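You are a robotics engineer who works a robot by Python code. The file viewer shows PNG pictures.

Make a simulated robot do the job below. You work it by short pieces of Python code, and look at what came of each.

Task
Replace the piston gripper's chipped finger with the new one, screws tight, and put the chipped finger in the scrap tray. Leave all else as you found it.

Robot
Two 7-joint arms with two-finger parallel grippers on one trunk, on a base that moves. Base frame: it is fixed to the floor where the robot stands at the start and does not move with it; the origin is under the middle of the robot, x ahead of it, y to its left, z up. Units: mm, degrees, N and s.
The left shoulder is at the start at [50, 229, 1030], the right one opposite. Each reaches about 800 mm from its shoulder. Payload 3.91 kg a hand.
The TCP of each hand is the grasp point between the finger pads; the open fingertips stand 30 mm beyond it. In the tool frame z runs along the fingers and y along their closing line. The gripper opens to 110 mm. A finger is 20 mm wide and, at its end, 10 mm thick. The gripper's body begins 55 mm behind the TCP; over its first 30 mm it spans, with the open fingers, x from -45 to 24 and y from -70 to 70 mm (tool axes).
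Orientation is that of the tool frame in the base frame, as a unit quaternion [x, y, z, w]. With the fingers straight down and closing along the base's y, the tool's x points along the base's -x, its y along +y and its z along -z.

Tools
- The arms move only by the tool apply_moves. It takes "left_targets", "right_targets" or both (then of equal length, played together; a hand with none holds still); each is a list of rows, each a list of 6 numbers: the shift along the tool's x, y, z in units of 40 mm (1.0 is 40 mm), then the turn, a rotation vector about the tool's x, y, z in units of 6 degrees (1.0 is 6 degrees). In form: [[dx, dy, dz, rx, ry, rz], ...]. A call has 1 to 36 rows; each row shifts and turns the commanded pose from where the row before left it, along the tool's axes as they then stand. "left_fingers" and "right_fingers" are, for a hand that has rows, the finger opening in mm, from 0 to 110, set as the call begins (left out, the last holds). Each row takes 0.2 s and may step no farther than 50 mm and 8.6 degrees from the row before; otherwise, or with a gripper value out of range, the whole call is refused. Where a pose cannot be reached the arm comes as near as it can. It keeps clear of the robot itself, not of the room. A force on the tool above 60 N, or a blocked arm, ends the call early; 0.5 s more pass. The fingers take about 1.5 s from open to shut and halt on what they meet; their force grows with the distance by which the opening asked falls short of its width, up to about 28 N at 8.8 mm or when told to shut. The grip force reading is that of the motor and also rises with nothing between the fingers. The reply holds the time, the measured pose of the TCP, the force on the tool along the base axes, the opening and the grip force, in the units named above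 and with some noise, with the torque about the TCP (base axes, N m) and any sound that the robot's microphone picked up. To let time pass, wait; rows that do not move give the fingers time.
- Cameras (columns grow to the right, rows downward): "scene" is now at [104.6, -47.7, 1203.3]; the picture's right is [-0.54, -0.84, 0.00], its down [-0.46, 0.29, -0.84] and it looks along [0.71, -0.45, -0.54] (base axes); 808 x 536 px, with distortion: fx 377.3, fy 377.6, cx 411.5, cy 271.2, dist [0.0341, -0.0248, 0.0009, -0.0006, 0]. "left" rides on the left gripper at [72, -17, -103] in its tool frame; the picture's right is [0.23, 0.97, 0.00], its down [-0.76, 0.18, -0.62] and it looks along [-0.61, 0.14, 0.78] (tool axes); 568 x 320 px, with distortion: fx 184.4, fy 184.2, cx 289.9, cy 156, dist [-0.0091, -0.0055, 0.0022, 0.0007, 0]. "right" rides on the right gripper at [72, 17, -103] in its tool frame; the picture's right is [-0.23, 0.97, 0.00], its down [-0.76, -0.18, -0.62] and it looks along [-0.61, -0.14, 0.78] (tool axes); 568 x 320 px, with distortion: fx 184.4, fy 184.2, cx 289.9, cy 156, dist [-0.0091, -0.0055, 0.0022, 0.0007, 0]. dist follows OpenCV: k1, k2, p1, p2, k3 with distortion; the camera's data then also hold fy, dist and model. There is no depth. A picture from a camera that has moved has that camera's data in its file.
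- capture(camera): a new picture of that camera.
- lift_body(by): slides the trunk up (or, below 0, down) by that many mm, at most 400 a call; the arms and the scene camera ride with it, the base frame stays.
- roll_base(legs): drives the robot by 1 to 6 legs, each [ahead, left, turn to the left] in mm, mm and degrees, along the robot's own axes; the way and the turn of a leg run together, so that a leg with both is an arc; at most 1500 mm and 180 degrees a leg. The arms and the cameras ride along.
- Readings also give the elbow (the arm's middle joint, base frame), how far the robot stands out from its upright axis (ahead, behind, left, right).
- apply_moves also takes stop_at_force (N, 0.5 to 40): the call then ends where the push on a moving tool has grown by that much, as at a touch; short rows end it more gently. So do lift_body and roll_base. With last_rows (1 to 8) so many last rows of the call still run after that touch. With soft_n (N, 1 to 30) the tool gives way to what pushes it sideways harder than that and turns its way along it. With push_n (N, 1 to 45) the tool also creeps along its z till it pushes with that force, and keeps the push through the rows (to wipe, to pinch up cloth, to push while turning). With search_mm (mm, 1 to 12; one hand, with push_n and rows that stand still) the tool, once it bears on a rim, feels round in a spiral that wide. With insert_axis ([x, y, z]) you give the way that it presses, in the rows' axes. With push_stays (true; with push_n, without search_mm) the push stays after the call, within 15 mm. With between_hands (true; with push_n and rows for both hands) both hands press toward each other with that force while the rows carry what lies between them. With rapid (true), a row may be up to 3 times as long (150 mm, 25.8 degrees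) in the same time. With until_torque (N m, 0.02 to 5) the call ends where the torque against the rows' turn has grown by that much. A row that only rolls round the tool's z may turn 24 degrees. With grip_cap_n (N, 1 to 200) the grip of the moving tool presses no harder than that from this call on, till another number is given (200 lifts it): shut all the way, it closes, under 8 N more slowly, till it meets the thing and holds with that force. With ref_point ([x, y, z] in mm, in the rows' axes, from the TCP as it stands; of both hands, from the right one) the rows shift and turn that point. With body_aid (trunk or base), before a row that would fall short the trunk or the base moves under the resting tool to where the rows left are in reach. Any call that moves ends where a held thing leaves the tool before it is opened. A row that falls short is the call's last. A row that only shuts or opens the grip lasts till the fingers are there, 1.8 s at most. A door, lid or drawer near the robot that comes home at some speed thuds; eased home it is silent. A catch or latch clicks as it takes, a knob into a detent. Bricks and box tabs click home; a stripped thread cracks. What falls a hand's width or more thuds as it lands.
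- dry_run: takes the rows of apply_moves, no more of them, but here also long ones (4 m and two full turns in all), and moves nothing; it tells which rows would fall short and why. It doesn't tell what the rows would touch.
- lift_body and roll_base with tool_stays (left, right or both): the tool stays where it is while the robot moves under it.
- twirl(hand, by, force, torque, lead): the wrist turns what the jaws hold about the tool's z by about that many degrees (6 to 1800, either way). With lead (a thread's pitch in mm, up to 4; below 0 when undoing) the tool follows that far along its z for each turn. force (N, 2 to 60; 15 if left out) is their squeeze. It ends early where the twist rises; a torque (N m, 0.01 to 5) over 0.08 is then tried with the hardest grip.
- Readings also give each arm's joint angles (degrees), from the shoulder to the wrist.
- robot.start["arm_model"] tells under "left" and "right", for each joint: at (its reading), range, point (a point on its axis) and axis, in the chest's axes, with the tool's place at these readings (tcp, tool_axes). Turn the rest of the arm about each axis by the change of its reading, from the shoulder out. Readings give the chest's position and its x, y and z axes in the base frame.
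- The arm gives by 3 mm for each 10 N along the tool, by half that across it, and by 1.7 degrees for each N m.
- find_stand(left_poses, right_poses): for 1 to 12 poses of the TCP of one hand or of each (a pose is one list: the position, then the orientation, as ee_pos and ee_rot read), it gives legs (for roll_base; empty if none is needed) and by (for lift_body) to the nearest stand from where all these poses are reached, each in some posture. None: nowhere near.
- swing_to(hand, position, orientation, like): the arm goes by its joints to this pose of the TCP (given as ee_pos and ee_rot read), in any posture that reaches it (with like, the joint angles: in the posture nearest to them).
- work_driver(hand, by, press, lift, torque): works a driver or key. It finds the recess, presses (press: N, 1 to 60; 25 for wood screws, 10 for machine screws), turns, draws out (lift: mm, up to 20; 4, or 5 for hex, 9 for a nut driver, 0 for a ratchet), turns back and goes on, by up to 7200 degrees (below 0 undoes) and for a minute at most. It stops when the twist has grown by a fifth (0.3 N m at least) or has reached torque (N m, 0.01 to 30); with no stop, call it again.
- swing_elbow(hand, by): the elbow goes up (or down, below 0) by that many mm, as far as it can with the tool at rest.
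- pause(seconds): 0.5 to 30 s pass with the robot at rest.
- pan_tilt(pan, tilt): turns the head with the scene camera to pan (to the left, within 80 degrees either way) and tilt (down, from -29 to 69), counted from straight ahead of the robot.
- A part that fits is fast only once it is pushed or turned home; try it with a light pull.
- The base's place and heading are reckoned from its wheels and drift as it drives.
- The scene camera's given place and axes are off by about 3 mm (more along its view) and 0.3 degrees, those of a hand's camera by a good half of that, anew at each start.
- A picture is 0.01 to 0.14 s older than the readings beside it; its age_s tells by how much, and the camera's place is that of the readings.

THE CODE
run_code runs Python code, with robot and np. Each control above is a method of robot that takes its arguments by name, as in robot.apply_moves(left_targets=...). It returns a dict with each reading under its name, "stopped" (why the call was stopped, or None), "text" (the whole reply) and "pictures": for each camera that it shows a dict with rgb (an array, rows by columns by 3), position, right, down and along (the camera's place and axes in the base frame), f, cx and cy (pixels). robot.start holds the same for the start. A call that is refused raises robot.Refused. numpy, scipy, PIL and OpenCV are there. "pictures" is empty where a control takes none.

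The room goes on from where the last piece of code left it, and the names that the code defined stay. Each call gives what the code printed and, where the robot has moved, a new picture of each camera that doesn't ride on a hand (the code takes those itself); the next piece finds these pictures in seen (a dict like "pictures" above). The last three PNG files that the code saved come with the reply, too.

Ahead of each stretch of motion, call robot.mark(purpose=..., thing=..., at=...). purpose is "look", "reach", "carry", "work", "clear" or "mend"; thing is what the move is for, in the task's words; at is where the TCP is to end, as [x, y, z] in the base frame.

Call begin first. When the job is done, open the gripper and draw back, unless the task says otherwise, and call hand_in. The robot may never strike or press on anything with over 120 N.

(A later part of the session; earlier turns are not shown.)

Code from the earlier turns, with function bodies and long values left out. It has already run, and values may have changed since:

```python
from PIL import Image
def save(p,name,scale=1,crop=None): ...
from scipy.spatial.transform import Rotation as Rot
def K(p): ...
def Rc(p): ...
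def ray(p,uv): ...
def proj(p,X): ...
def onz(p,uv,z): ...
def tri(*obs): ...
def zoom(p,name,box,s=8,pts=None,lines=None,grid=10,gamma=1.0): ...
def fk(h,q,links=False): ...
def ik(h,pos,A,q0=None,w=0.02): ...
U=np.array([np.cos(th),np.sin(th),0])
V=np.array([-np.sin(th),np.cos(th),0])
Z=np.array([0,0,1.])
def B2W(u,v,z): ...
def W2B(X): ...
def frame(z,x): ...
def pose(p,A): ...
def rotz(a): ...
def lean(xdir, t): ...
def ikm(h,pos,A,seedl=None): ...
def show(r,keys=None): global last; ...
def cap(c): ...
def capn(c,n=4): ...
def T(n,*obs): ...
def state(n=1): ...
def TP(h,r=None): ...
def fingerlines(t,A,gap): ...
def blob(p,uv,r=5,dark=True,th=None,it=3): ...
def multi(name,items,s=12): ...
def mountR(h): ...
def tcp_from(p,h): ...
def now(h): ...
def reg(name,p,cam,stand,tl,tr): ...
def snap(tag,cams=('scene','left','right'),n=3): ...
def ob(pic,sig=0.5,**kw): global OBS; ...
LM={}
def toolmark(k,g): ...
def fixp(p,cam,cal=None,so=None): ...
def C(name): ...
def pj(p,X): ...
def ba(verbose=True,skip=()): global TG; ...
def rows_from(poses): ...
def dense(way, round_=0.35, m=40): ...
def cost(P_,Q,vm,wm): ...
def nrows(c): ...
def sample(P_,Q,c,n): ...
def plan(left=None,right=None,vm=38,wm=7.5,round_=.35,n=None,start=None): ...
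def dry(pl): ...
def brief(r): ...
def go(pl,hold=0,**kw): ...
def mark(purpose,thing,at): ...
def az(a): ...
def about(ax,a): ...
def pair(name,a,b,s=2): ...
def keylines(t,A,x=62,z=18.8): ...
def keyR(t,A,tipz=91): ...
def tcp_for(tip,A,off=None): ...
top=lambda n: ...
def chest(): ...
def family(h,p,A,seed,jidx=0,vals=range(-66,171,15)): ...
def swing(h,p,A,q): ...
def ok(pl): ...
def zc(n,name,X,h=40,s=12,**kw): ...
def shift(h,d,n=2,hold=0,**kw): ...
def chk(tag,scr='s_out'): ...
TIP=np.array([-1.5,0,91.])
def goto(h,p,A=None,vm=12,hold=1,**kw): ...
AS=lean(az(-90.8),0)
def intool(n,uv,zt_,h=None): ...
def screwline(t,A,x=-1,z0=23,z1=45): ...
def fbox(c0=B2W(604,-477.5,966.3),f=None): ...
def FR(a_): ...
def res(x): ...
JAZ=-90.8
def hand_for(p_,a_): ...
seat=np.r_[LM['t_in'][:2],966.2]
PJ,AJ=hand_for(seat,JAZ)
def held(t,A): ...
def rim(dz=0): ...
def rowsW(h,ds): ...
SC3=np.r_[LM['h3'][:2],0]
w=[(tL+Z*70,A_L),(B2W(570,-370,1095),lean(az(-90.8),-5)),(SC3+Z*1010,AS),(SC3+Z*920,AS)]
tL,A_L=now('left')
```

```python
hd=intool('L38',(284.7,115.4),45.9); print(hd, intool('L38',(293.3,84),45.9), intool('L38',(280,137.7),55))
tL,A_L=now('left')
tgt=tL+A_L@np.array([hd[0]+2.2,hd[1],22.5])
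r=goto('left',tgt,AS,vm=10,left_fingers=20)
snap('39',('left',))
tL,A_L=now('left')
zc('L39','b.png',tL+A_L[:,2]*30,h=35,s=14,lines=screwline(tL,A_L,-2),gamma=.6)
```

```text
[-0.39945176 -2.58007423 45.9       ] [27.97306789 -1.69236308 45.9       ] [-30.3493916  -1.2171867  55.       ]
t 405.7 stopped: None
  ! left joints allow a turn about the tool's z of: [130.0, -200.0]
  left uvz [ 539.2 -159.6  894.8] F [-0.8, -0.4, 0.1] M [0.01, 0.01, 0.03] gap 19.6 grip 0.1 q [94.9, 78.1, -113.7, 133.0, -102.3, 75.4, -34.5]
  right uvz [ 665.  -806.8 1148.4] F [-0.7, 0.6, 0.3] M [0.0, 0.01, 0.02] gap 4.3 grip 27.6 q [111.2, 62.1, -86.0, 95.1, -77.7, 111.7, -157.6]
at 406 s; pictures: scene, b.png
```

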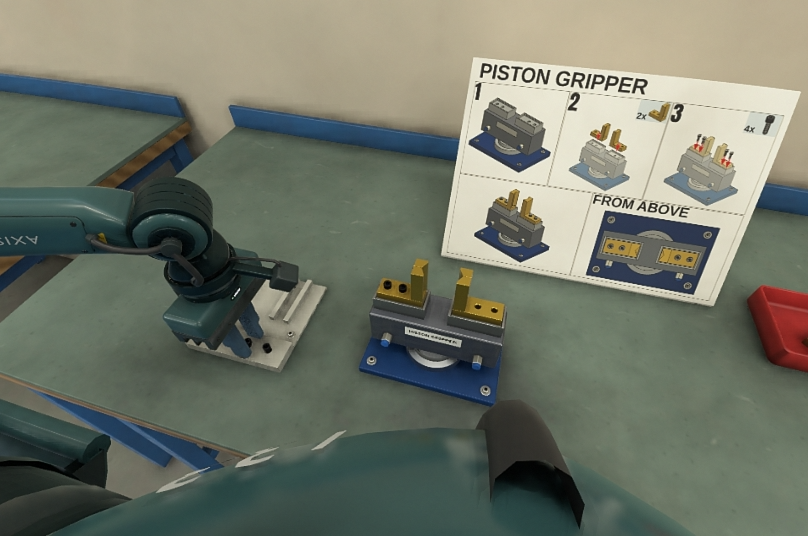

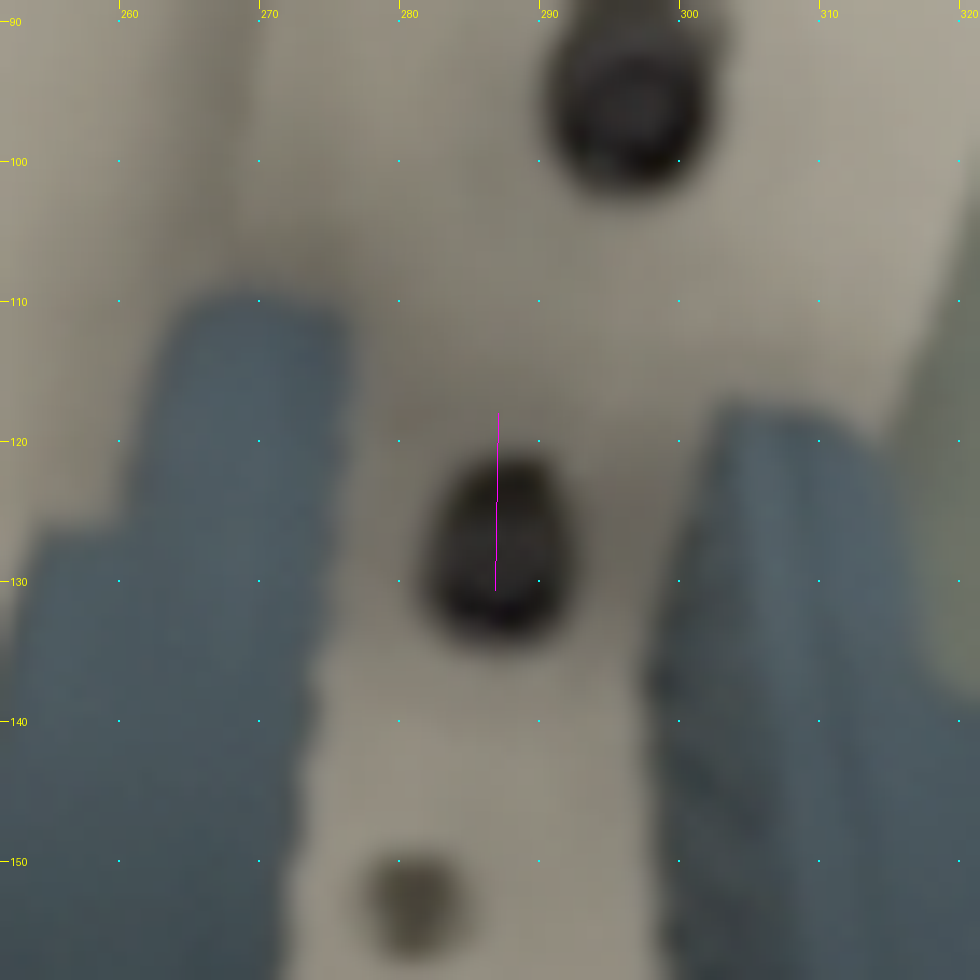

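```python
r=shift('left',B2W(-0.5,0,0),n=1,left_fingers=0,hold=4)
tL,A_L=now('left')
HI=seat.copy(); HO=seat+az(JAZ)*19
PI=HI-V*2.2+Z*(45+9)
w=[(tL+Z*50,AS),(B2W(550,-230,1030),AS),(B2W(596,-452,1105),AS),(PI+Z*45-V*1.5,AS),(PI,AS)]
mark('carry','inner screw to the new finger',HI+Z*35)
r=go(ok(plan(left=w,vm=32,round_=.3)),hold=1)
snap('40')
tL,A_L=now('left')
zc('L40','b.png',tL+A_L[:,2]*40,h=35,s=14,lines=screwline(tL,A_L,-2),pts=[HI,HO],gamma=.6)
zc('S40','a.png',tL+A_L[:,2]*45,h=35,s=14,lines=screwline(tL,A_L,-2),pts=[HI,HO],gamma=.6)
```

```text
t 407.3 stopped: None
  ! left joints allow a turn about the tool's z of: [130.0, -200.0]
  left uvz [ 539.2 -159.6  894.8] F [-0.2, -0.3, 0.1] M [0.03, 0.0, 0.03] gap 8.8 grip 28.2 q [94.9, 78.2, -113.7, 133.1, -102.3, 75.4, -34.5]
  right uvz [ 665.  -806.9 1148.3] F [0.3, 0.5, -0.8] M [-0.01, 0.01, -0.04] gap 4.3 grip 27.8 q [111.2, 62.1, -86.0, 95.1, -77.7, 111.7, -157.6]
t 411.3 stopped: None
  ! left joints allow a turn about the tool's z of: [170.0, -220.0]
  left uvz [ 602.4 -449.4 1021.3] F [0.2, 0.3, -0.4] M [-0.04, 0.0, 0.01] gap 8.8 grip 28.2 q [107.9, 17.5, -100.0, 107.2, -74.7, 80.9, -3.8]
  right uvz [ 665.  -806.9 1148.3] F [-0.4, -0.1, -0.4] M [0.01, -0.01, -0.01] gap 4.3 grip 27.5 q [111.3, 62.0, -85.9, 94.9, -77.7, 111.9, -157.6]
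at 411 s; pictures: scene, b.png, a.png
```

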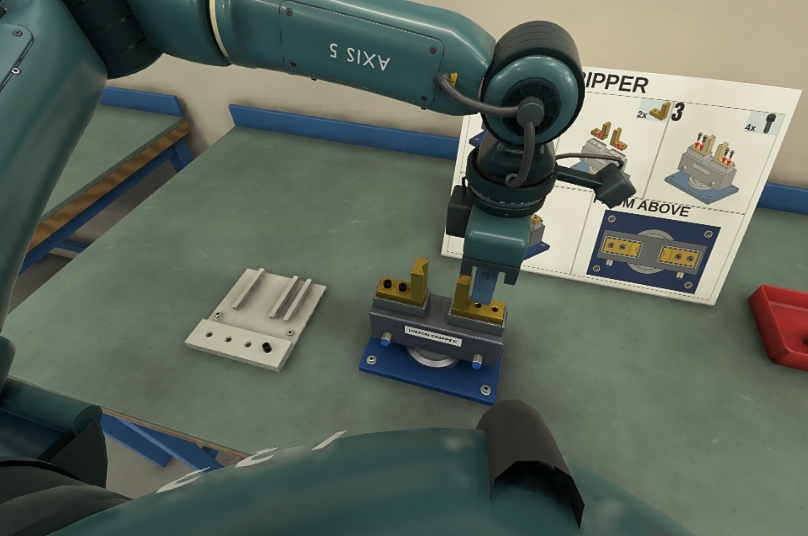

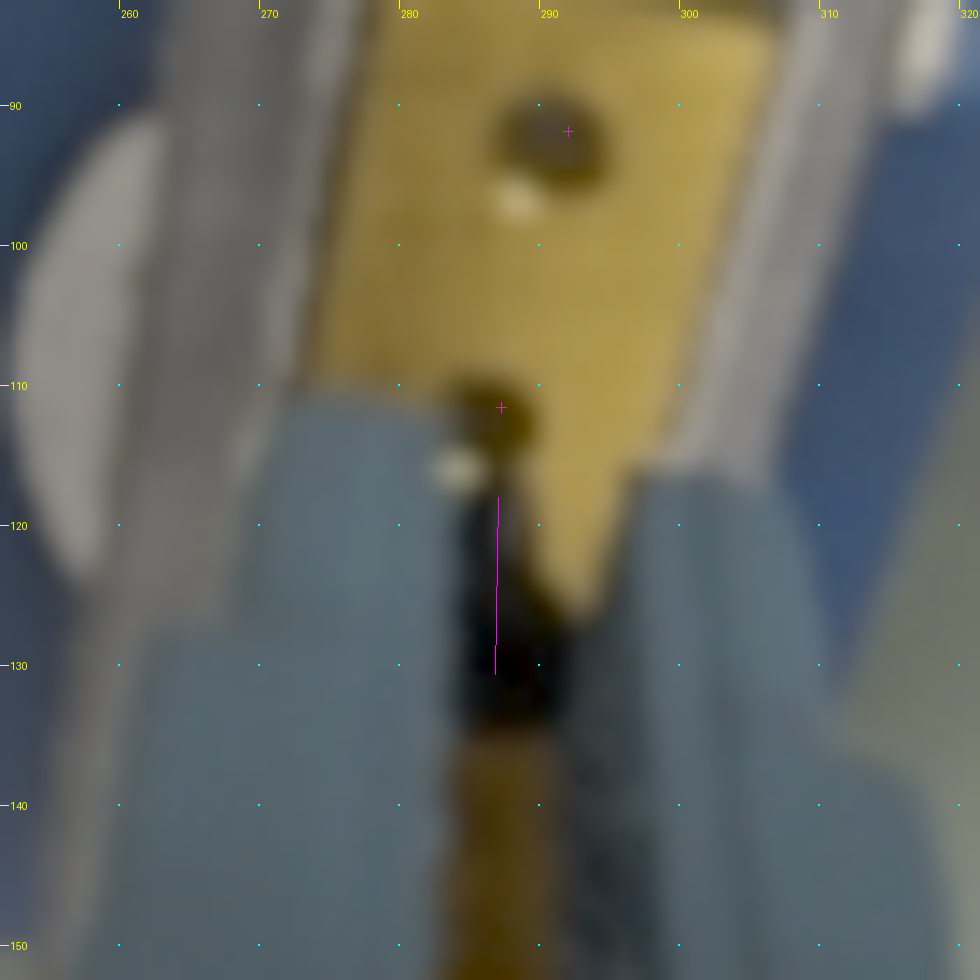

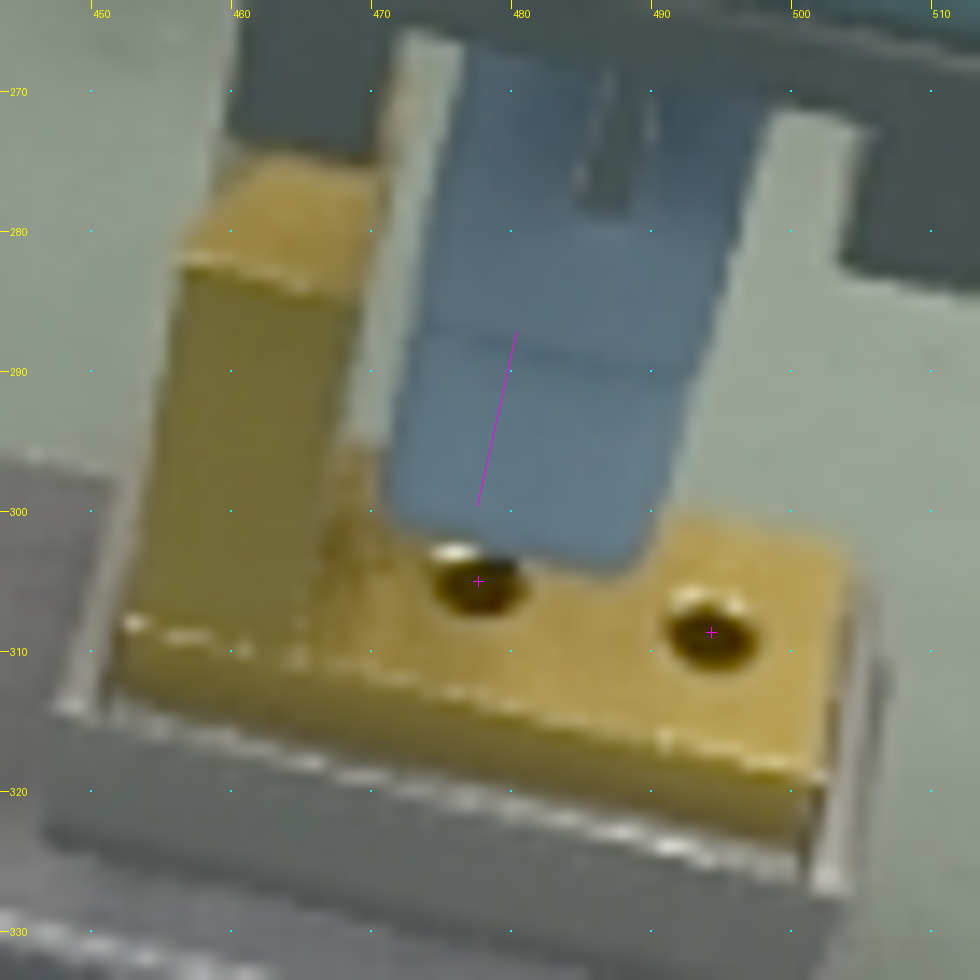

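```python
h=intool('L40',(286.0,113.5),55.1); s_=intool('L40',(286.8,118.7),44.2); print(h,s_,intool('L40',(290.6,93.6),55.1))
d=h-s_
r=go({'left_targets':[[float(d[0])/40,float(d[1])*.7/40,3/40,0,0,0]]+[[0,0,2.6/40,0,0,0]]*9},stop_at_force=4)
snap('41',('scene','left'))
tL,A_L=now('left')
zc('L41','b.png',tL+A_L[:,2]*40,h=35,s=14,lines=screwline(tL,A_L,-2),pts=[HI,HO],gamma=.6)
```

```text
[-2.66546336 -1.01657484 55.1       ] [-2.29475996 -0.22158056 44.2       ] [16.70948899 -1.17621307 55.1       ]
t 413.8 stopped: stopped in row 10 (left hand): the force on the tool changed by as much as was asked; the commanded pose now lies on the row's line, as far along as the tool got
  ! left joints allow a turn about the tool's z of: [170.0, -210.0]
  ! stopped in row 10 (left hand): the force on the tool changed by as much as was asked; the commanded pose now lies on the row's line, as far along as the tool got
  left uvz [ 602.1 -450.3 1000.3] F [0.5, -0.1, 1.0] M [0.04, -0.01, 0.0] gap 8.8 grip 27.9 q [105.9, 17.1, -101.6, 107.4, -77.3, 79.2, -3.1]
  right uvz [ 664.9 -807.  1148.2] F [-0.7, 0.0, -0.5] M [-0.02, 0.0, 0.0] gap 4.3 grip 27.8 q [111.3, 62.0, -85.9, 94.9, -77.7, 111.9, -157.6]
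at 414 s; pictures: scene, b.png
```

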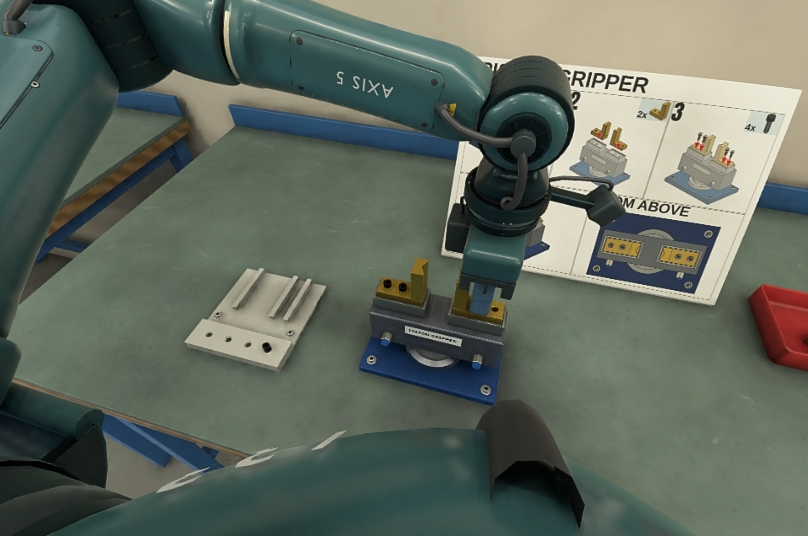

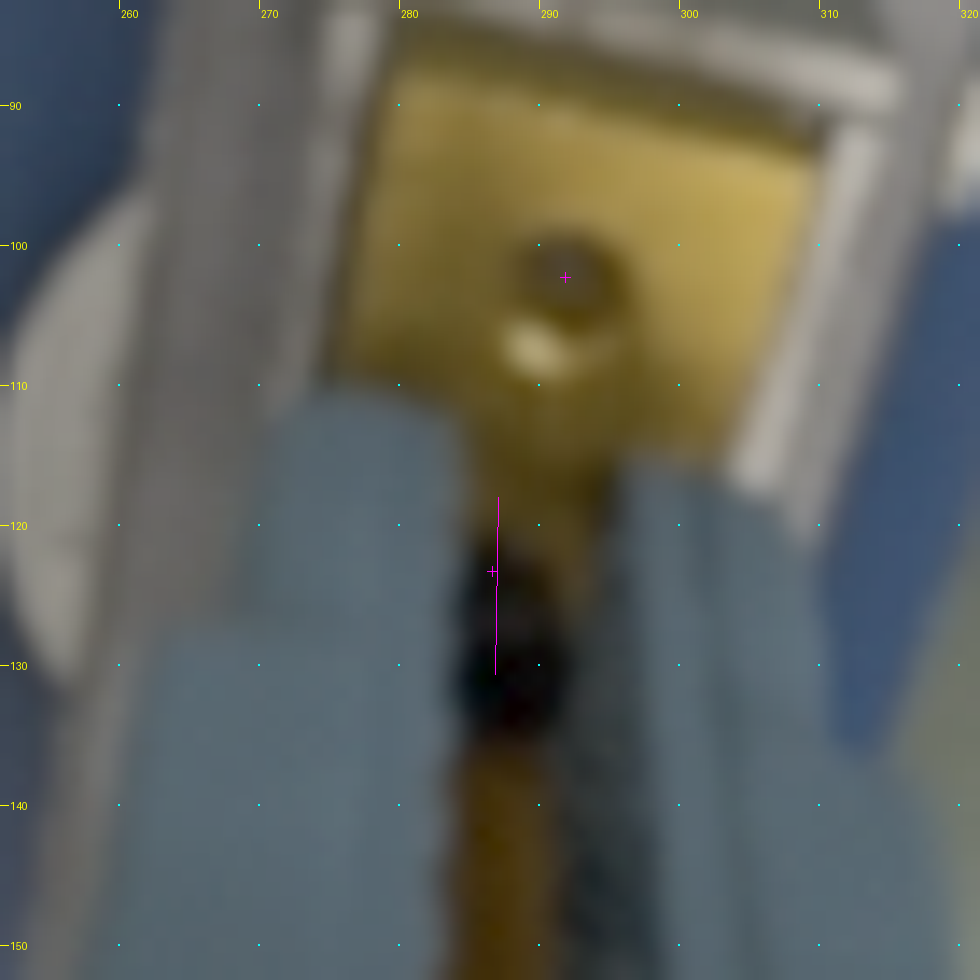

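```python
mark('clear','inner screw',now('left')[0]+Z*70)
r=go({'left_targets':[[0]*6]},left_fingers=22,hold=1)
tL,A_L=now('left')
SC4=B2W(538.3,-188.6,0)
w=[(tL+Z*55-V*1.5,AS),(B2W(585,-440,1090),AS),(B2W(545,-225,1020),AS),(SC4+Z*950,AS),(SC4+Z*908,AS)]
mark('reach','outer screw in the rack',SC4+Z*895)
r=go(ok(plan(left=w,vm=34,round_=.3)),hold=1)
snap('42',('scene','left'))
tL,A_L=now('left')
zc('L42','b.png',tL+A_L[:,2]*35,h=35,s=14,lines=screwline(tL,A_L,-2),pts=[LM['h3'],LM['h4']],gamma=.6)
zc('S42','a.png',HI,h=35,s=14,pts=[HI,HO,HI+Z*10.8],gamma=.6)
```

```text
t 414.6 stopped: None
  ! left joints allow a turn about the tool's z of: [170.0, -210.0]
  left uvz [ 602.1 -450.3 1000.2] F [0.1, -0.6, -1.2] M [0.02, 0.04, -0.02] gap 21.9 grip 0.0 q [105.9, 17.1, -101.6, 107.4, -77.3, 79.2, -3.1]
  right uvz [ 665.  -806.8 1148.4] F [-0.2, -0.9, -0.1] M [0.01, -0.04, -0.02] gap 4.3 grip 27.8 q [111.4, 62.0, -85.9, 94.9, -77.7, 111.9, -157.6]
t 418.2 stopped: None
  ! left joints allow a turn about the tool's z of: [140.0, -200.0]
  left uvz [ 537.7 -189.2  905.9] F [0.1, -1.2, 0.4] M [0.01, 0.01, 0.04] gap 21.9 grip 0.0 q [94.6, 72.8, -111.2, 135.2, -101.1, 77.3, -27.3]
  right uvz [ 665.1 -806.8 1148.4] F [0.2, 0.0, -0.2] M [-0.02, -0.02, 0.01] gap 4.3 grip 28.5 q [111.2, 62.1, -85.9, 95.0, -77.7, 111.8, -157.6]
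at 418 s; pictures: scene, b.png, a.png
```

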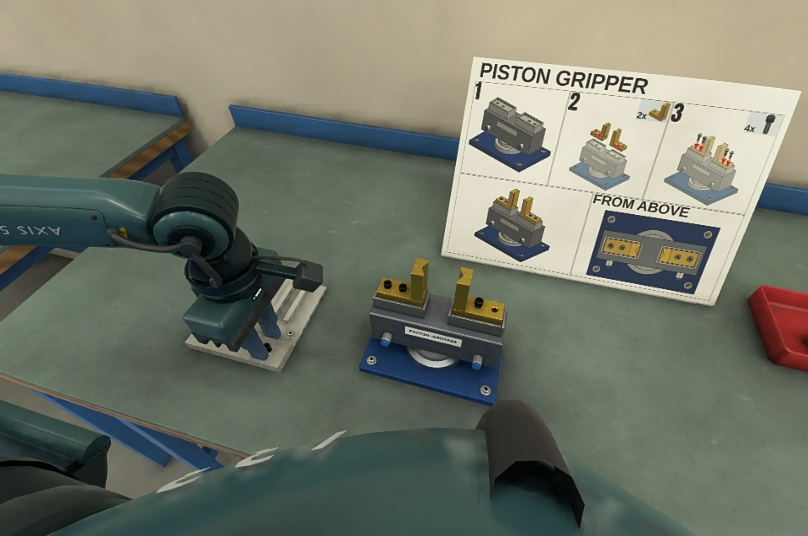

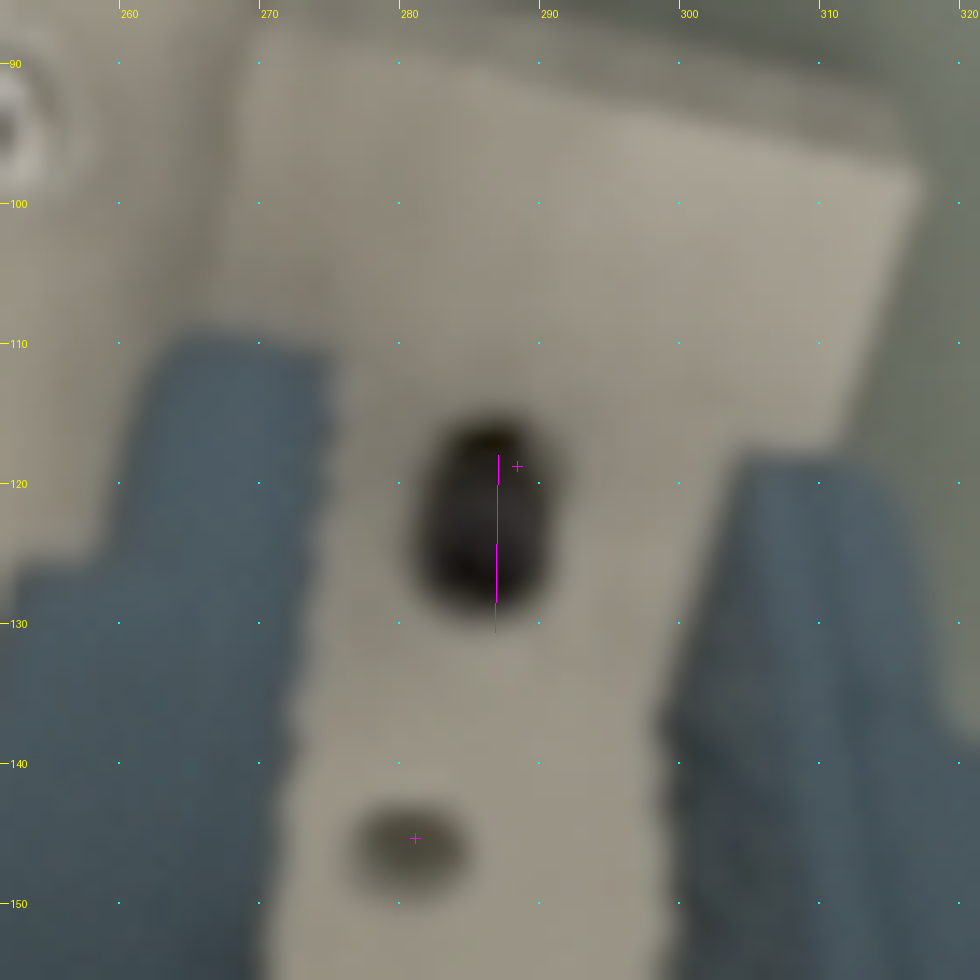

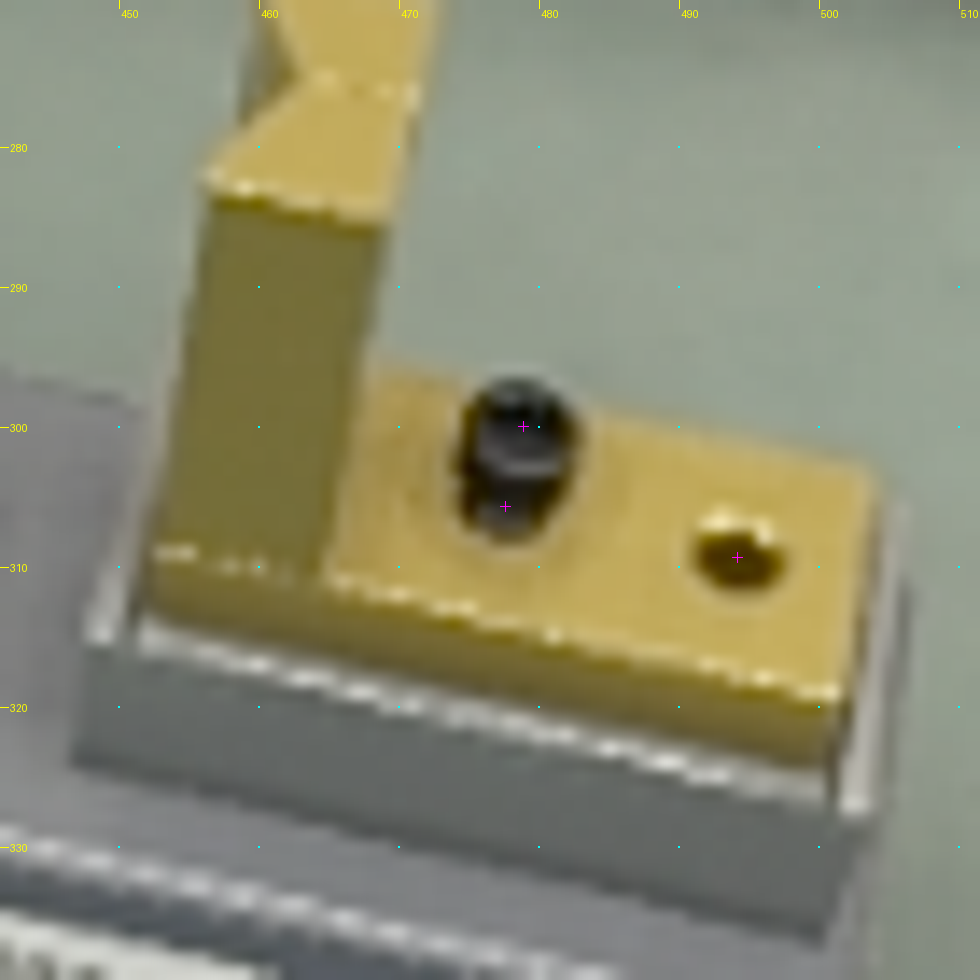

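```python
hd=intool('L42',(285.9,125.4),33.9); h3=intool('L42',(280.6,146.2),43.2); print(hd,h3,h3+[30,0,0])
hd38=intool('L38',(293.3,84),45.9); h238=intool('L38',(280,137.7),55); print(hd38,h238+[60,0,0], intool('L38',(284.7,115.4),45.9),h238+[30,0,0])
zoom(C('S31'),'a.png',(235,328,280,362),24,pts=[LM[k]+Z*z for k in ('h3','h4') for z in (0,9.3)],gamma=.6)
```

```text
[-3.45168244 -0.64554532 33.9       ] [-32.39165371   0.25744172  43.2       ] [-2.39165371  0.25744172 43.2       ]
[27.97306789 -1.69236308 45.9       ] [29.6506084 -1.2171867 55.       ] [-0.39945176 -2.58007423 45.9       ] [-0.3493916 -1.2171867 55.       ]
at 418 s; pictures: a.png
```

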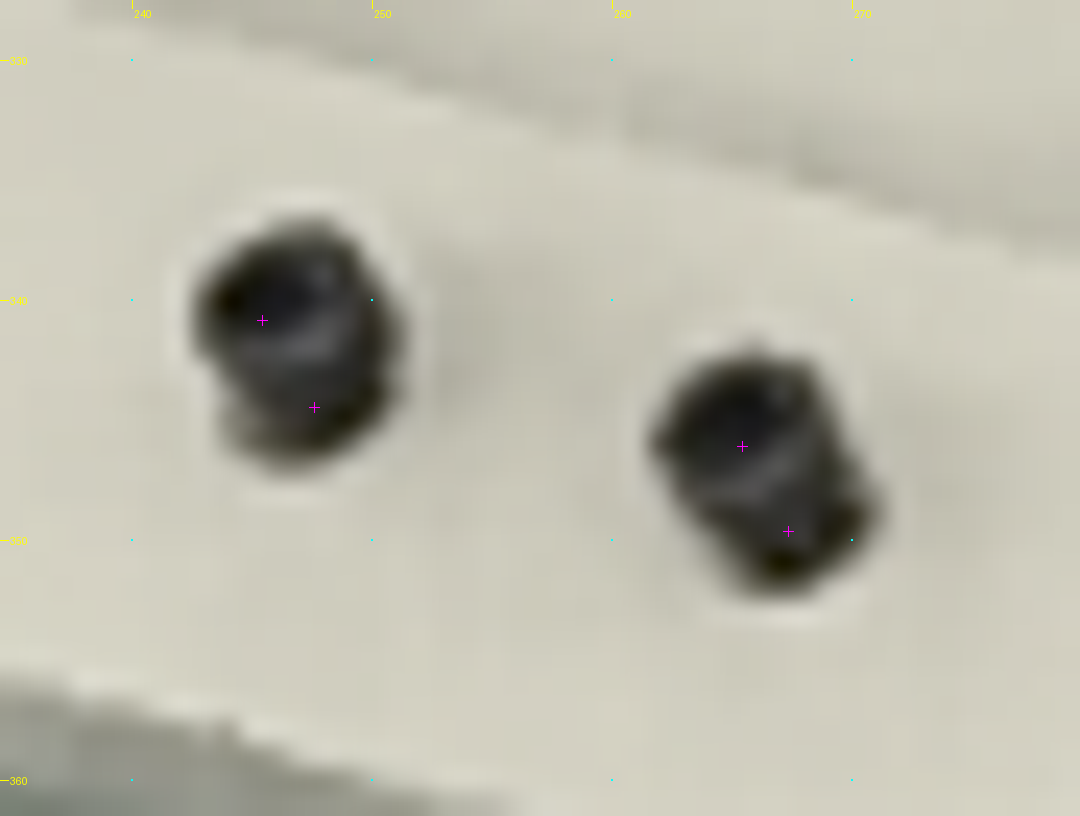

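```python
tL,A_L=now('left')
head=tL+A_L@hd; A3=lean(az(-90.8),3)
tgt=head-A3@np.array([-2,0,23.2])-U*.6
r=goto('left',tgt,A3,vm=8,left_fingers=18)
snap('43',('left',))
tL,A_L=now('left')
zc('L43','a.png',tL+A_L[:,2]*35,h=30,s=14,lines=screwline(tL,A_L,-2),gamma=.6)
```

```text
t 419.1 stopped: None
  ! left joints allow a turn about the tool's z of: [140.0, -200.0]
  left uvz [ 537.4 -187.1  896.2] F [0.5, 0.1, -0.3] M [-0.01, 0.01, -0.01] gap 17.9 grip 0.1 q [92.9, 75.2, -111.6, 134.3, -101.4, 73.3, -30.1]
  right uvz [ 665.  -806.8 1148.3] F [0.4, -0.2, 0.1] M [0.01, 0.01, 0.02] gap 4.3 grip 28.0 q [111.2, 62.0, -85.9, 95.0, -77.7, 111.8, -157.6]
at 419 s; pictures: scene, a.png
```

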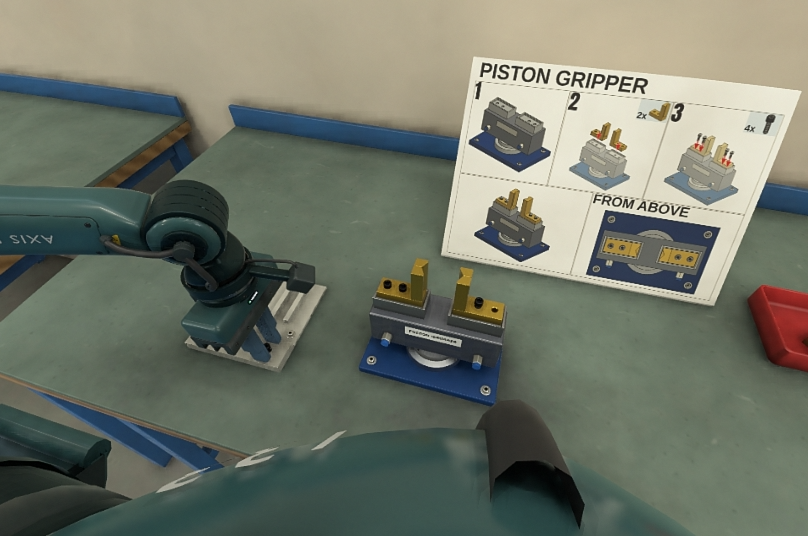

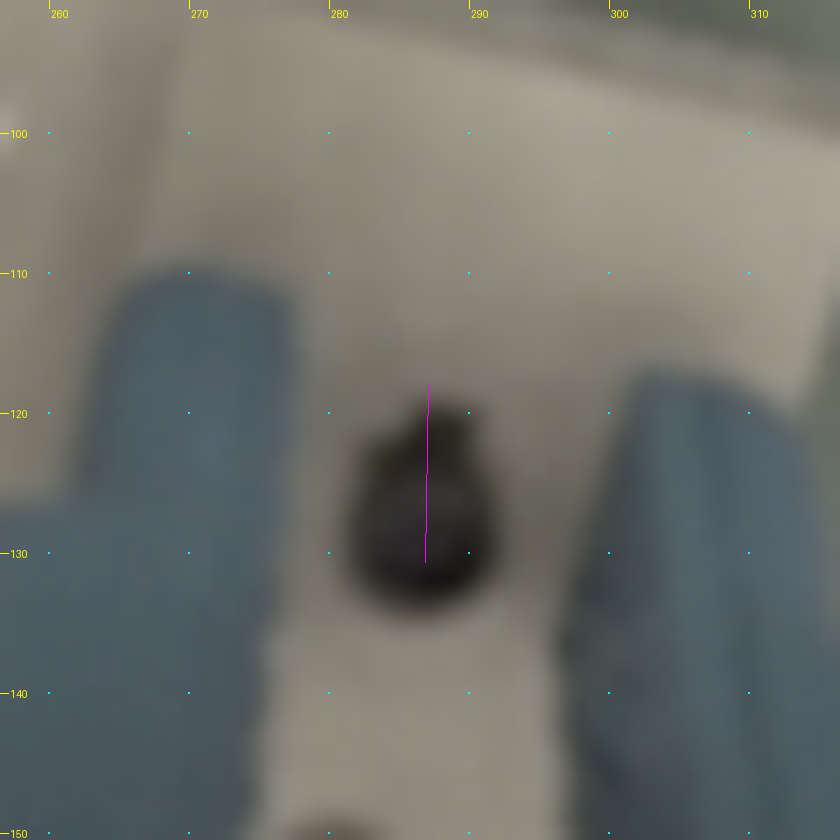

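```python
r=shift('left',B2W(0,0,-0.7),n=1,left_fingers=0,hold=4)
tL,A_L=now('left')
PO=HO-V*1.8+Z*(45+9)
w=[(tL+Z*50,A3),(B2W(550,-250,1040),AS),(B2W(596,-465,1105),AS),(PO+Z*40,AS),(PO,AS)]
mark('carry','outer screw to the new finger',HO+Z*35)
r=go(ok(plan(left=w,vm=32,round_=.3)),hold=1)
snap('44')
tL,A_L=now('left')
zc('L44','b.png',tL+A_L[:,2]*40,h=30,s=16,lines=screwline(tL,A_L,-2),pts=[HI,HO],gamma=.6)
zc('S44','a.png',tL+A_L[:,2]*45,h=30,s=14,lines=screwline(tL,A_L,-2),pts=[HI,HO],gamma=.6)
```

```text
t 420.7 stopped: None
  ! left joints allow a turn about the tool's z of: [140.0, -200.0]
  left uvz [ 535.2 -186.   895.9] F [0.5, 1.0, 2.1] M [0.05, 0.02, 0.02] gap 8.8 grip 27.9 q [92.8, 75.5, -111.6, 134.6, -101.7, 73.3, -30.1]
  right uvz [ 665.  -807.  1148.3] F [0.7, 0.3, -0.2] M [0.01, 0.02, 0.05] gap 4.3 grip 28.2 q [111.2, 62.1, -85.9, 95.0, -77.7, 111.8, -157.6]
t 424.5 stopped: None
  ! left joints allow a turn about the tool's z of: [170.0, -220.0]
  left uvz [ 606.5 -470.2 1019.9] F [-0.4, -0.5, -0.4] M [-0.02, 0.0, 0.02] gap 8.7 grip 28.0 q [107.7, 14.0, -99.9, 103.2, -74.0, 80.5, -4.2]
  right uvz [ 665.1 -806.9 1148.4] F [0.5, -0.3, -0.5] M [-0.01, 0.01, 0.02] gap 4.3 grip 28.2 q [111.3, 61.9, -85.7, 94.9, -77.7, 112.1, -157.6]
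at 424 s; pictures: scene, b.png, a.png
```

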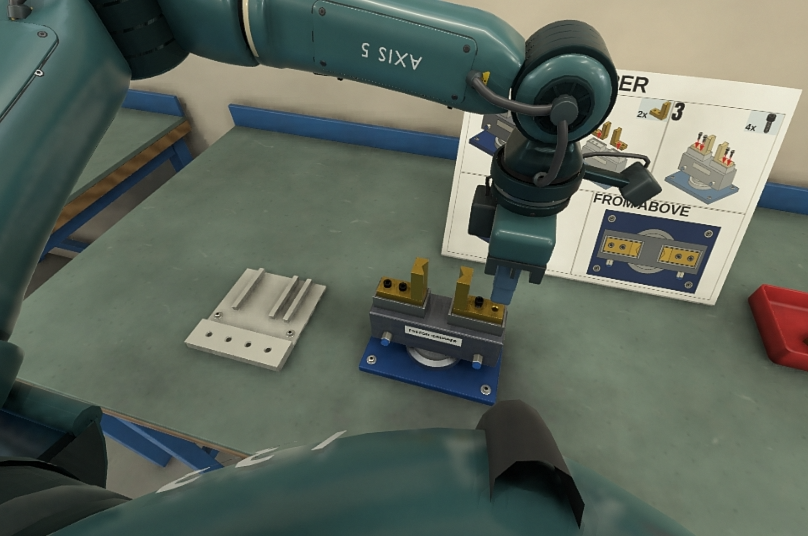

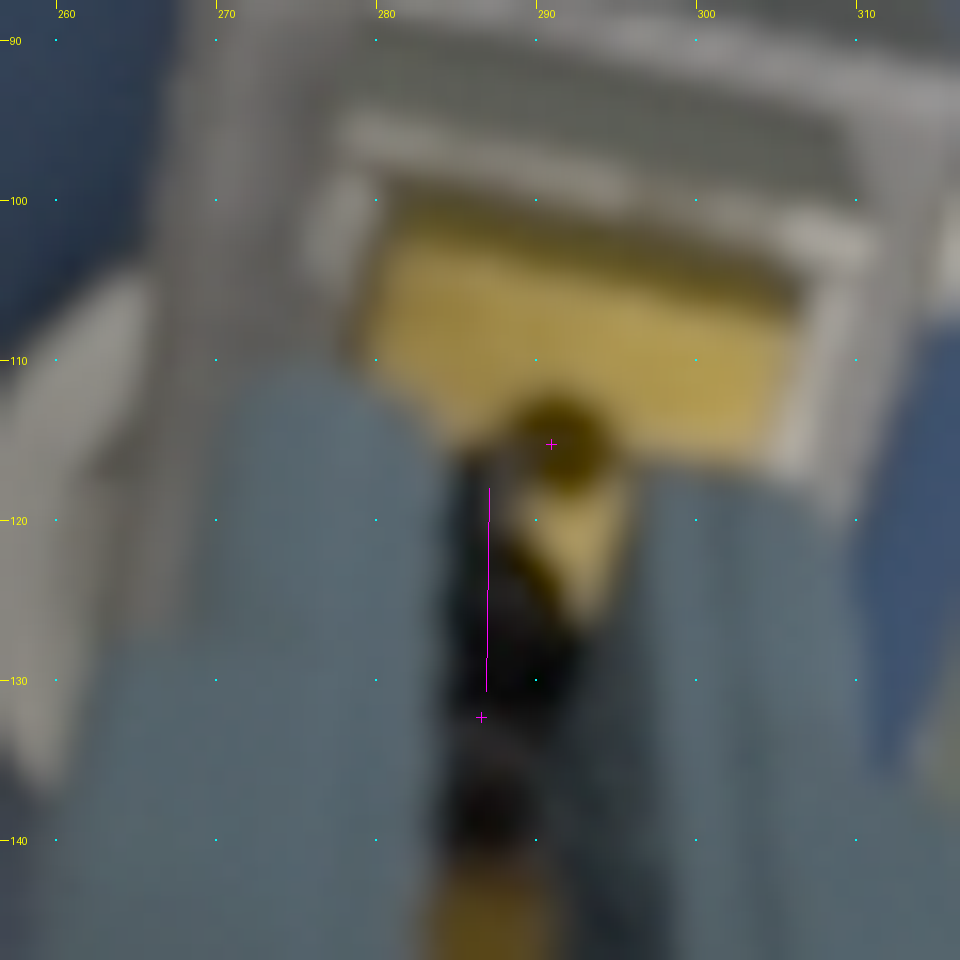

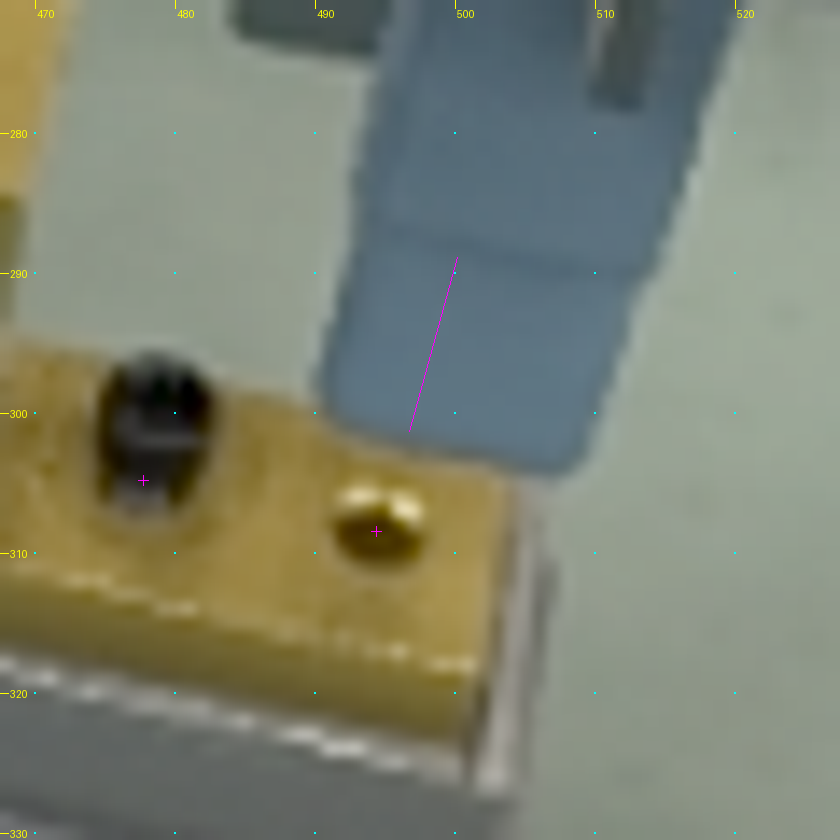

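```python
h=intool('L44',(291.2,115.5),53.7); s_=intool('L44',(287,117.8),44.6); print(h,s_)
d=h-s_
r=go({'left_targets':[[float(d[0])/80,float(d[1])*.8/80,2/40,0,0,0]]*2},hold=1)
snap('45',('left',))
tL,A_L=now('left')
zc('L45','b.png',tL+A_L[:,2]*40,h=30,s=16,lines=screwline(tL,A_L,-2),pts=[HI,HO],gamma=.6)
```

```text
[-2.89063664  4.04413717 53.7       ] [-1.59026028 -0.20062187 44.6       ]
t 425.2 stopped: None
  ! left joints allow a turn about the tool's z of: [170.0, -220.0]
  left uvz [ 602.8 -468.6 1017.3] F [0.0, -0.5, -0.2] M [0.0, -0.04, -0.03] gap 8.7 grip 27.3 q [107.5, 14.2, -100.1, 104.4, -74.4, 80.1, -3.2]
  right uvz [ 665.1 -806.9 1148.3] F [0.8, 0.3, -0.1] M [0.01, 0.02, -0.01] gap 4.3 grip 27.5 q [111.2, 61.9, -85.7, 94.9, -77.7, 112.1, -157.6]
at 425 s; pictures: scene, b.png
```

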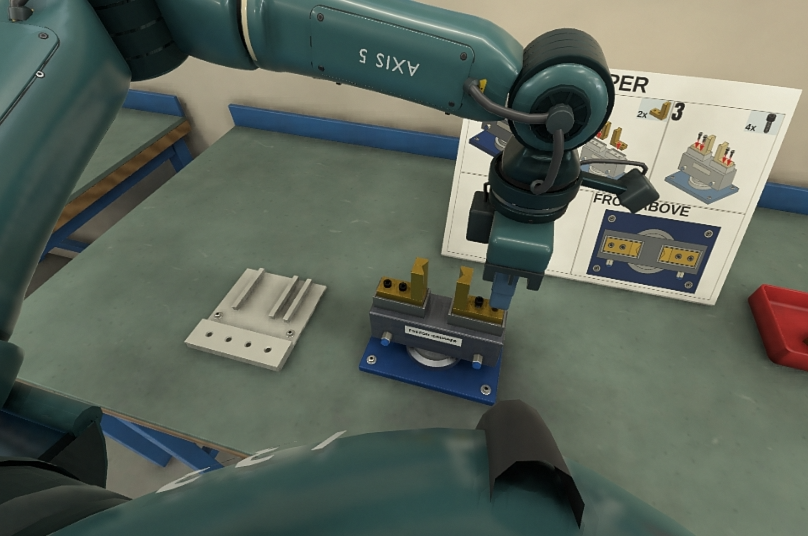

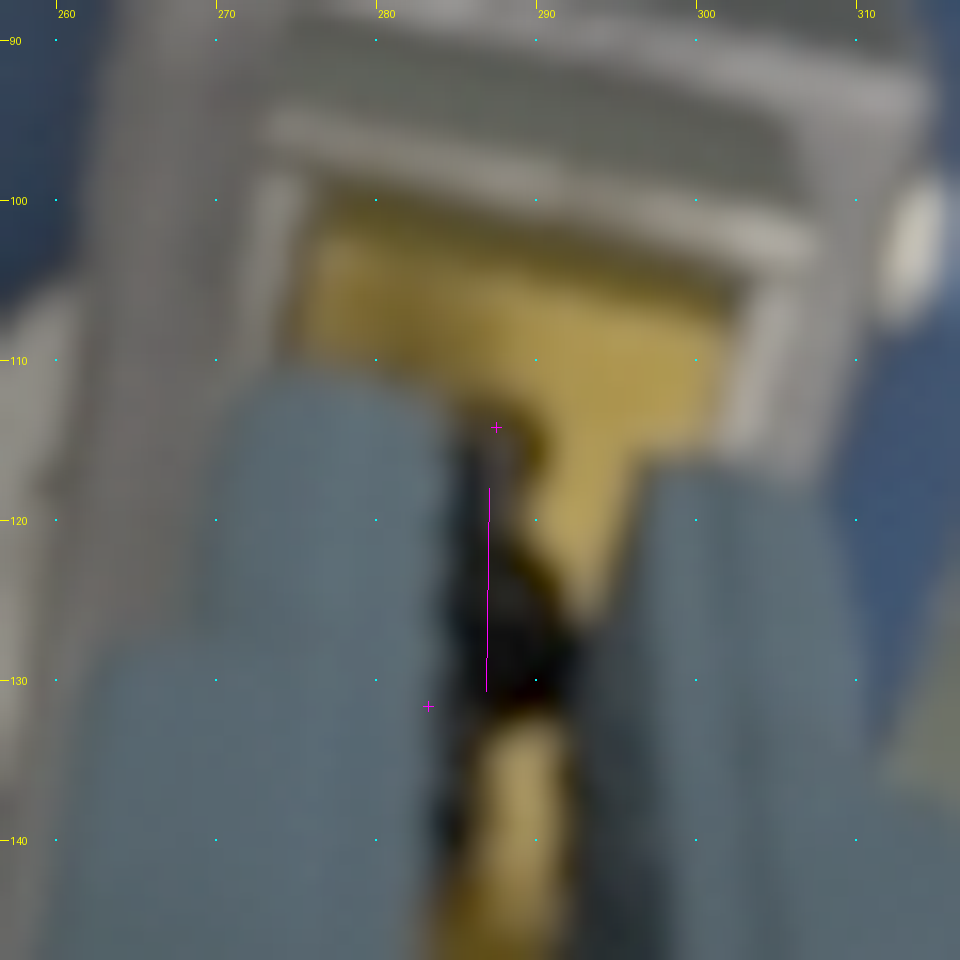

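```python
h=intool('L45',(287.3,115.3),51.1); s_=intool('L45',(287,117),44.6); print(h,s_,intool('L45',(287.4,128),23.7))
d=h-s_
r=go({'left_targets':[[float(d[0])*.8/40,float(d[1])*.5/40,2/40,0,0,0]]+[[0,0,2.5/40,0,0,0]]*8},stop_at_force=4)
snap('46',('scene','left'))
tL,A_L=now('left')
zc('L46','b.png',tL+A_L[:,2]*40,h=30,s=16,lines=screwline(tL,A_L,-2),pts=[HI,HO],gamma=.6)
```

```text
[-2.27231582  0.17690393 51.1       ] [-0.82645122 -0.37214037 44.6       ] [ 0.10625453 -0.06606686 23.7       ]
t 427.3 stopped: stopped in row 8 (left hand): the force on the tool changed by as much as was asked; the commanded pose now lies on the row's line, as far along as the tool got
  ! left joints allow a turn about the tool's z of: [170.0, -220.0]
  ! stopped in row 8 (left hand): the force on the tool changed by as much as was asked; the commanded pose now lies on the row's line, as far along as the tool got
  left uvz [ 601.8 -467.6 1001.3] F [-0.1, -1.3, 1.3] M [0.01, -0.02, -0.03] gap 8.7 grip 27.9 q [106.0, 14.2, -101.4, 104.9, -76.3, 78.7, -2.7]
  right uvz [ 665.  -806.9 1148.2] F [0.0, -0.6, -0.4] M [0.01, 0.02, 0.02] gap 4.3 grip 27.9 q [111.2, 61.9, -85.7, 94.9, -77.7, 112.1, -157.6]
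at 427 s; pictures: scene, b.png
```

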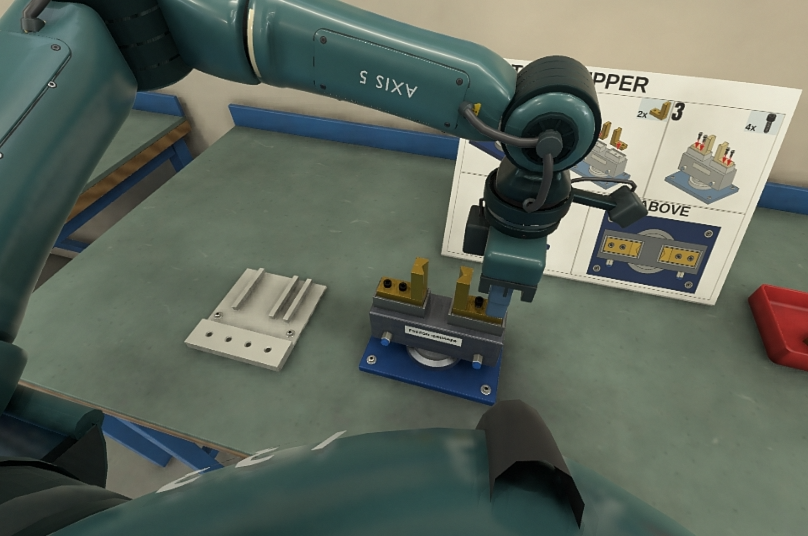

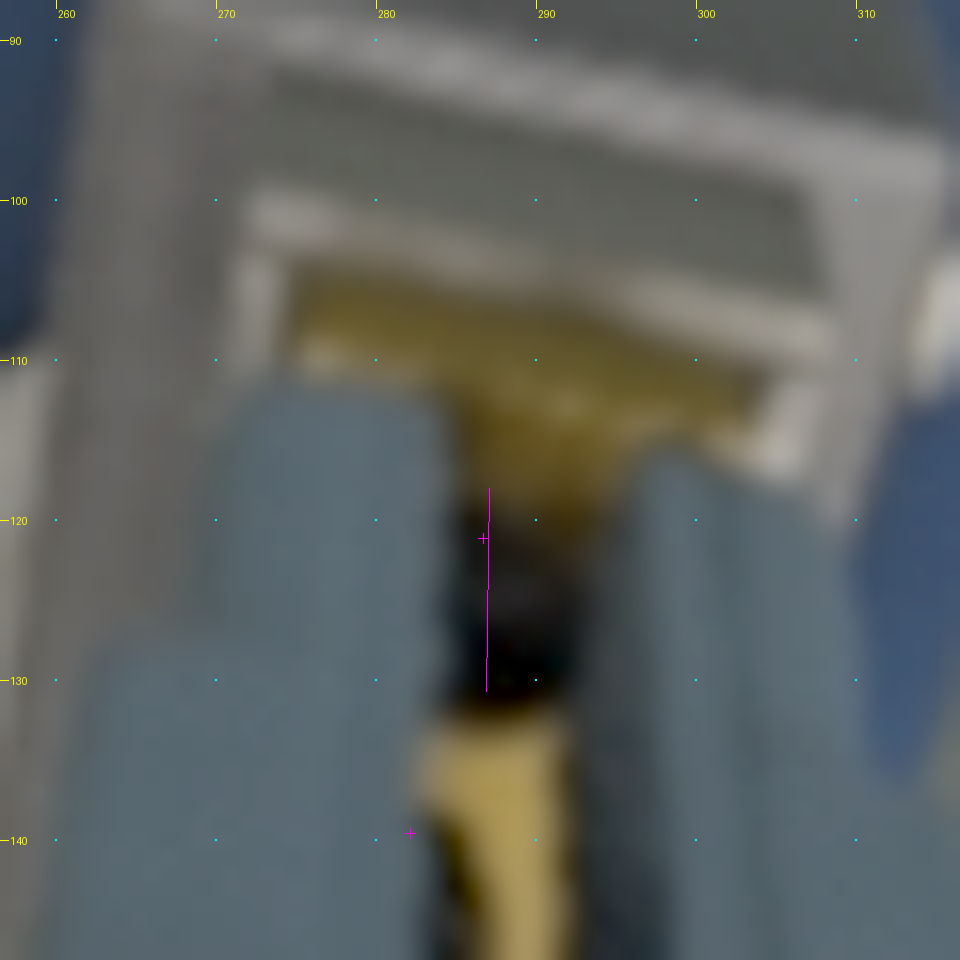

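```python
PARK=(B2W(575,-250,1130),lean(-V,40))
mark('clear','outer screw',PARK[0])
r=go({'left_targets':[[0]*6]},left_fingers=24,hold=1)
tL,A_L=now('left')
r=go(ok(plan(left=[(tL+Z*60,AS),(B2W(595,-430,1110),lean(-V,8)),PARK],vm=34,round_=.3)))
tR,AR=now('right'); ADR=frame(-Z,AR[:,0])
tgt=B2W(600.9,-450.3,983.5)
w=[(tcp_for(tgt+Z*55-V*22,ADR),ADR),(tcp_for(tgt+Z*22,ADR),ADR),(tcp_for(tgt,ADR),ADR)]
mark('carry','hex key to the inner screw',w[-1][0])
r=go(ok(plan(right=w,vm=30,round_=.3)),hold=1)
def chk(tag,X,dz=10.8):
    tR,AR=now('right'); print('tip',W2B(tR+AR@TIP).round(1),'z axis',W2B(AR[:,2]).round(4),'x',W2B(AR[:,0]).round(2))
    snap(tag,('scene','right'))
    lad=[k+Z*z for k in (HI,HO) for z in (6.2,10.8)]
    kl=[[tR+AR@TIP,tR+AR@(TIP-[0,0,60])]]
    a=zc('S'+tag,None,(HI+HO)/2+Z*10,h=26,s=14,lines=kl,pts=lad,gamma=.6)
    b=zc('R'+tag,None,X+Z*6,h=33,s=11,lines=kl,pts=lad,gamma=.6)
    im=Image.new('RGB',(a.width+b.width,max(a.height,b.height))); im.paste(a,(0,0)); im.paste(b,(a.width,0)); im.save('a.png')
chk('47',HI)
```

```text
t 428.1 stopped: None
  ! left joints allow a turn about the tool's z of: [170.0, -220.0]
  left uvz [ 601.2 -467.5 1001.4] F [0.4, -0.2, -0.7] M [0.04, -0.01, -0.02] gap 24.1 grip 0.2 q [106.0, 14.4, -101.4, 105.1, -76.3, 78.7, -2.7]
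  right uvz [ 665.  -806.9 1148.4] F [0.5, -0.3, 0.3] M [-0.01, -0.01, -0.01] gap 4.3 grip 28.0 q [111.3, 61.9, -85.7, 94.9, -77.7, 112.1, -157.6]
t 430.9 stopped: None
  ! left joints allow a turn about the tool's z of: [130.0, -220.0]
  left uvz [ 574.2 -249.8 1130.7] F [-0.4, 0.4, -0.5] M [0.0, 0.0, 0.03] gap 24.1 grip 0.0 q [101.5, 76.9, -79.0, 121.9, -49.3, 77.0, -41.5]
  right uvz [ 665.  -806.9 1148.3] F [0.5, -0.3, -0.1] M [0.0, 0.04, -0.01] gap 4.3 grip 28.4 q [111.4, 61.8, -85.6, 94.7, -77.6, 112.3, -157.6]
t 434.5 stopped: None
  ! right joints allow a turn about the tool's z of: [330.0, -70.0]
  left uvz [ 573.2 -250.  1131. ] F [-0.3, 0.0, -0.3] M [0.03, 0.04, 0.01] gap 24.1 grip 0.1 q [101.5, 76.8, -79.1, 121.9, -49.5, 77.0, -41.4]
  right uvz [ 600.  -450.2 1074.9] F [0.2, 0.3, 0.1] M [0.02, 0.0, -0.03] gap 4.3 grip 28.6 q [107.3, 15.1, -89.4, 102.7, -72.5, 91.3, -105.3]
tip [ 601.5 -449.9  983.9] z axis [ 0.0005 -0.0013 -1.    ] x [-0.97 -0.23 -0.  ]
at 434 s; pictures: scene, a.png
```

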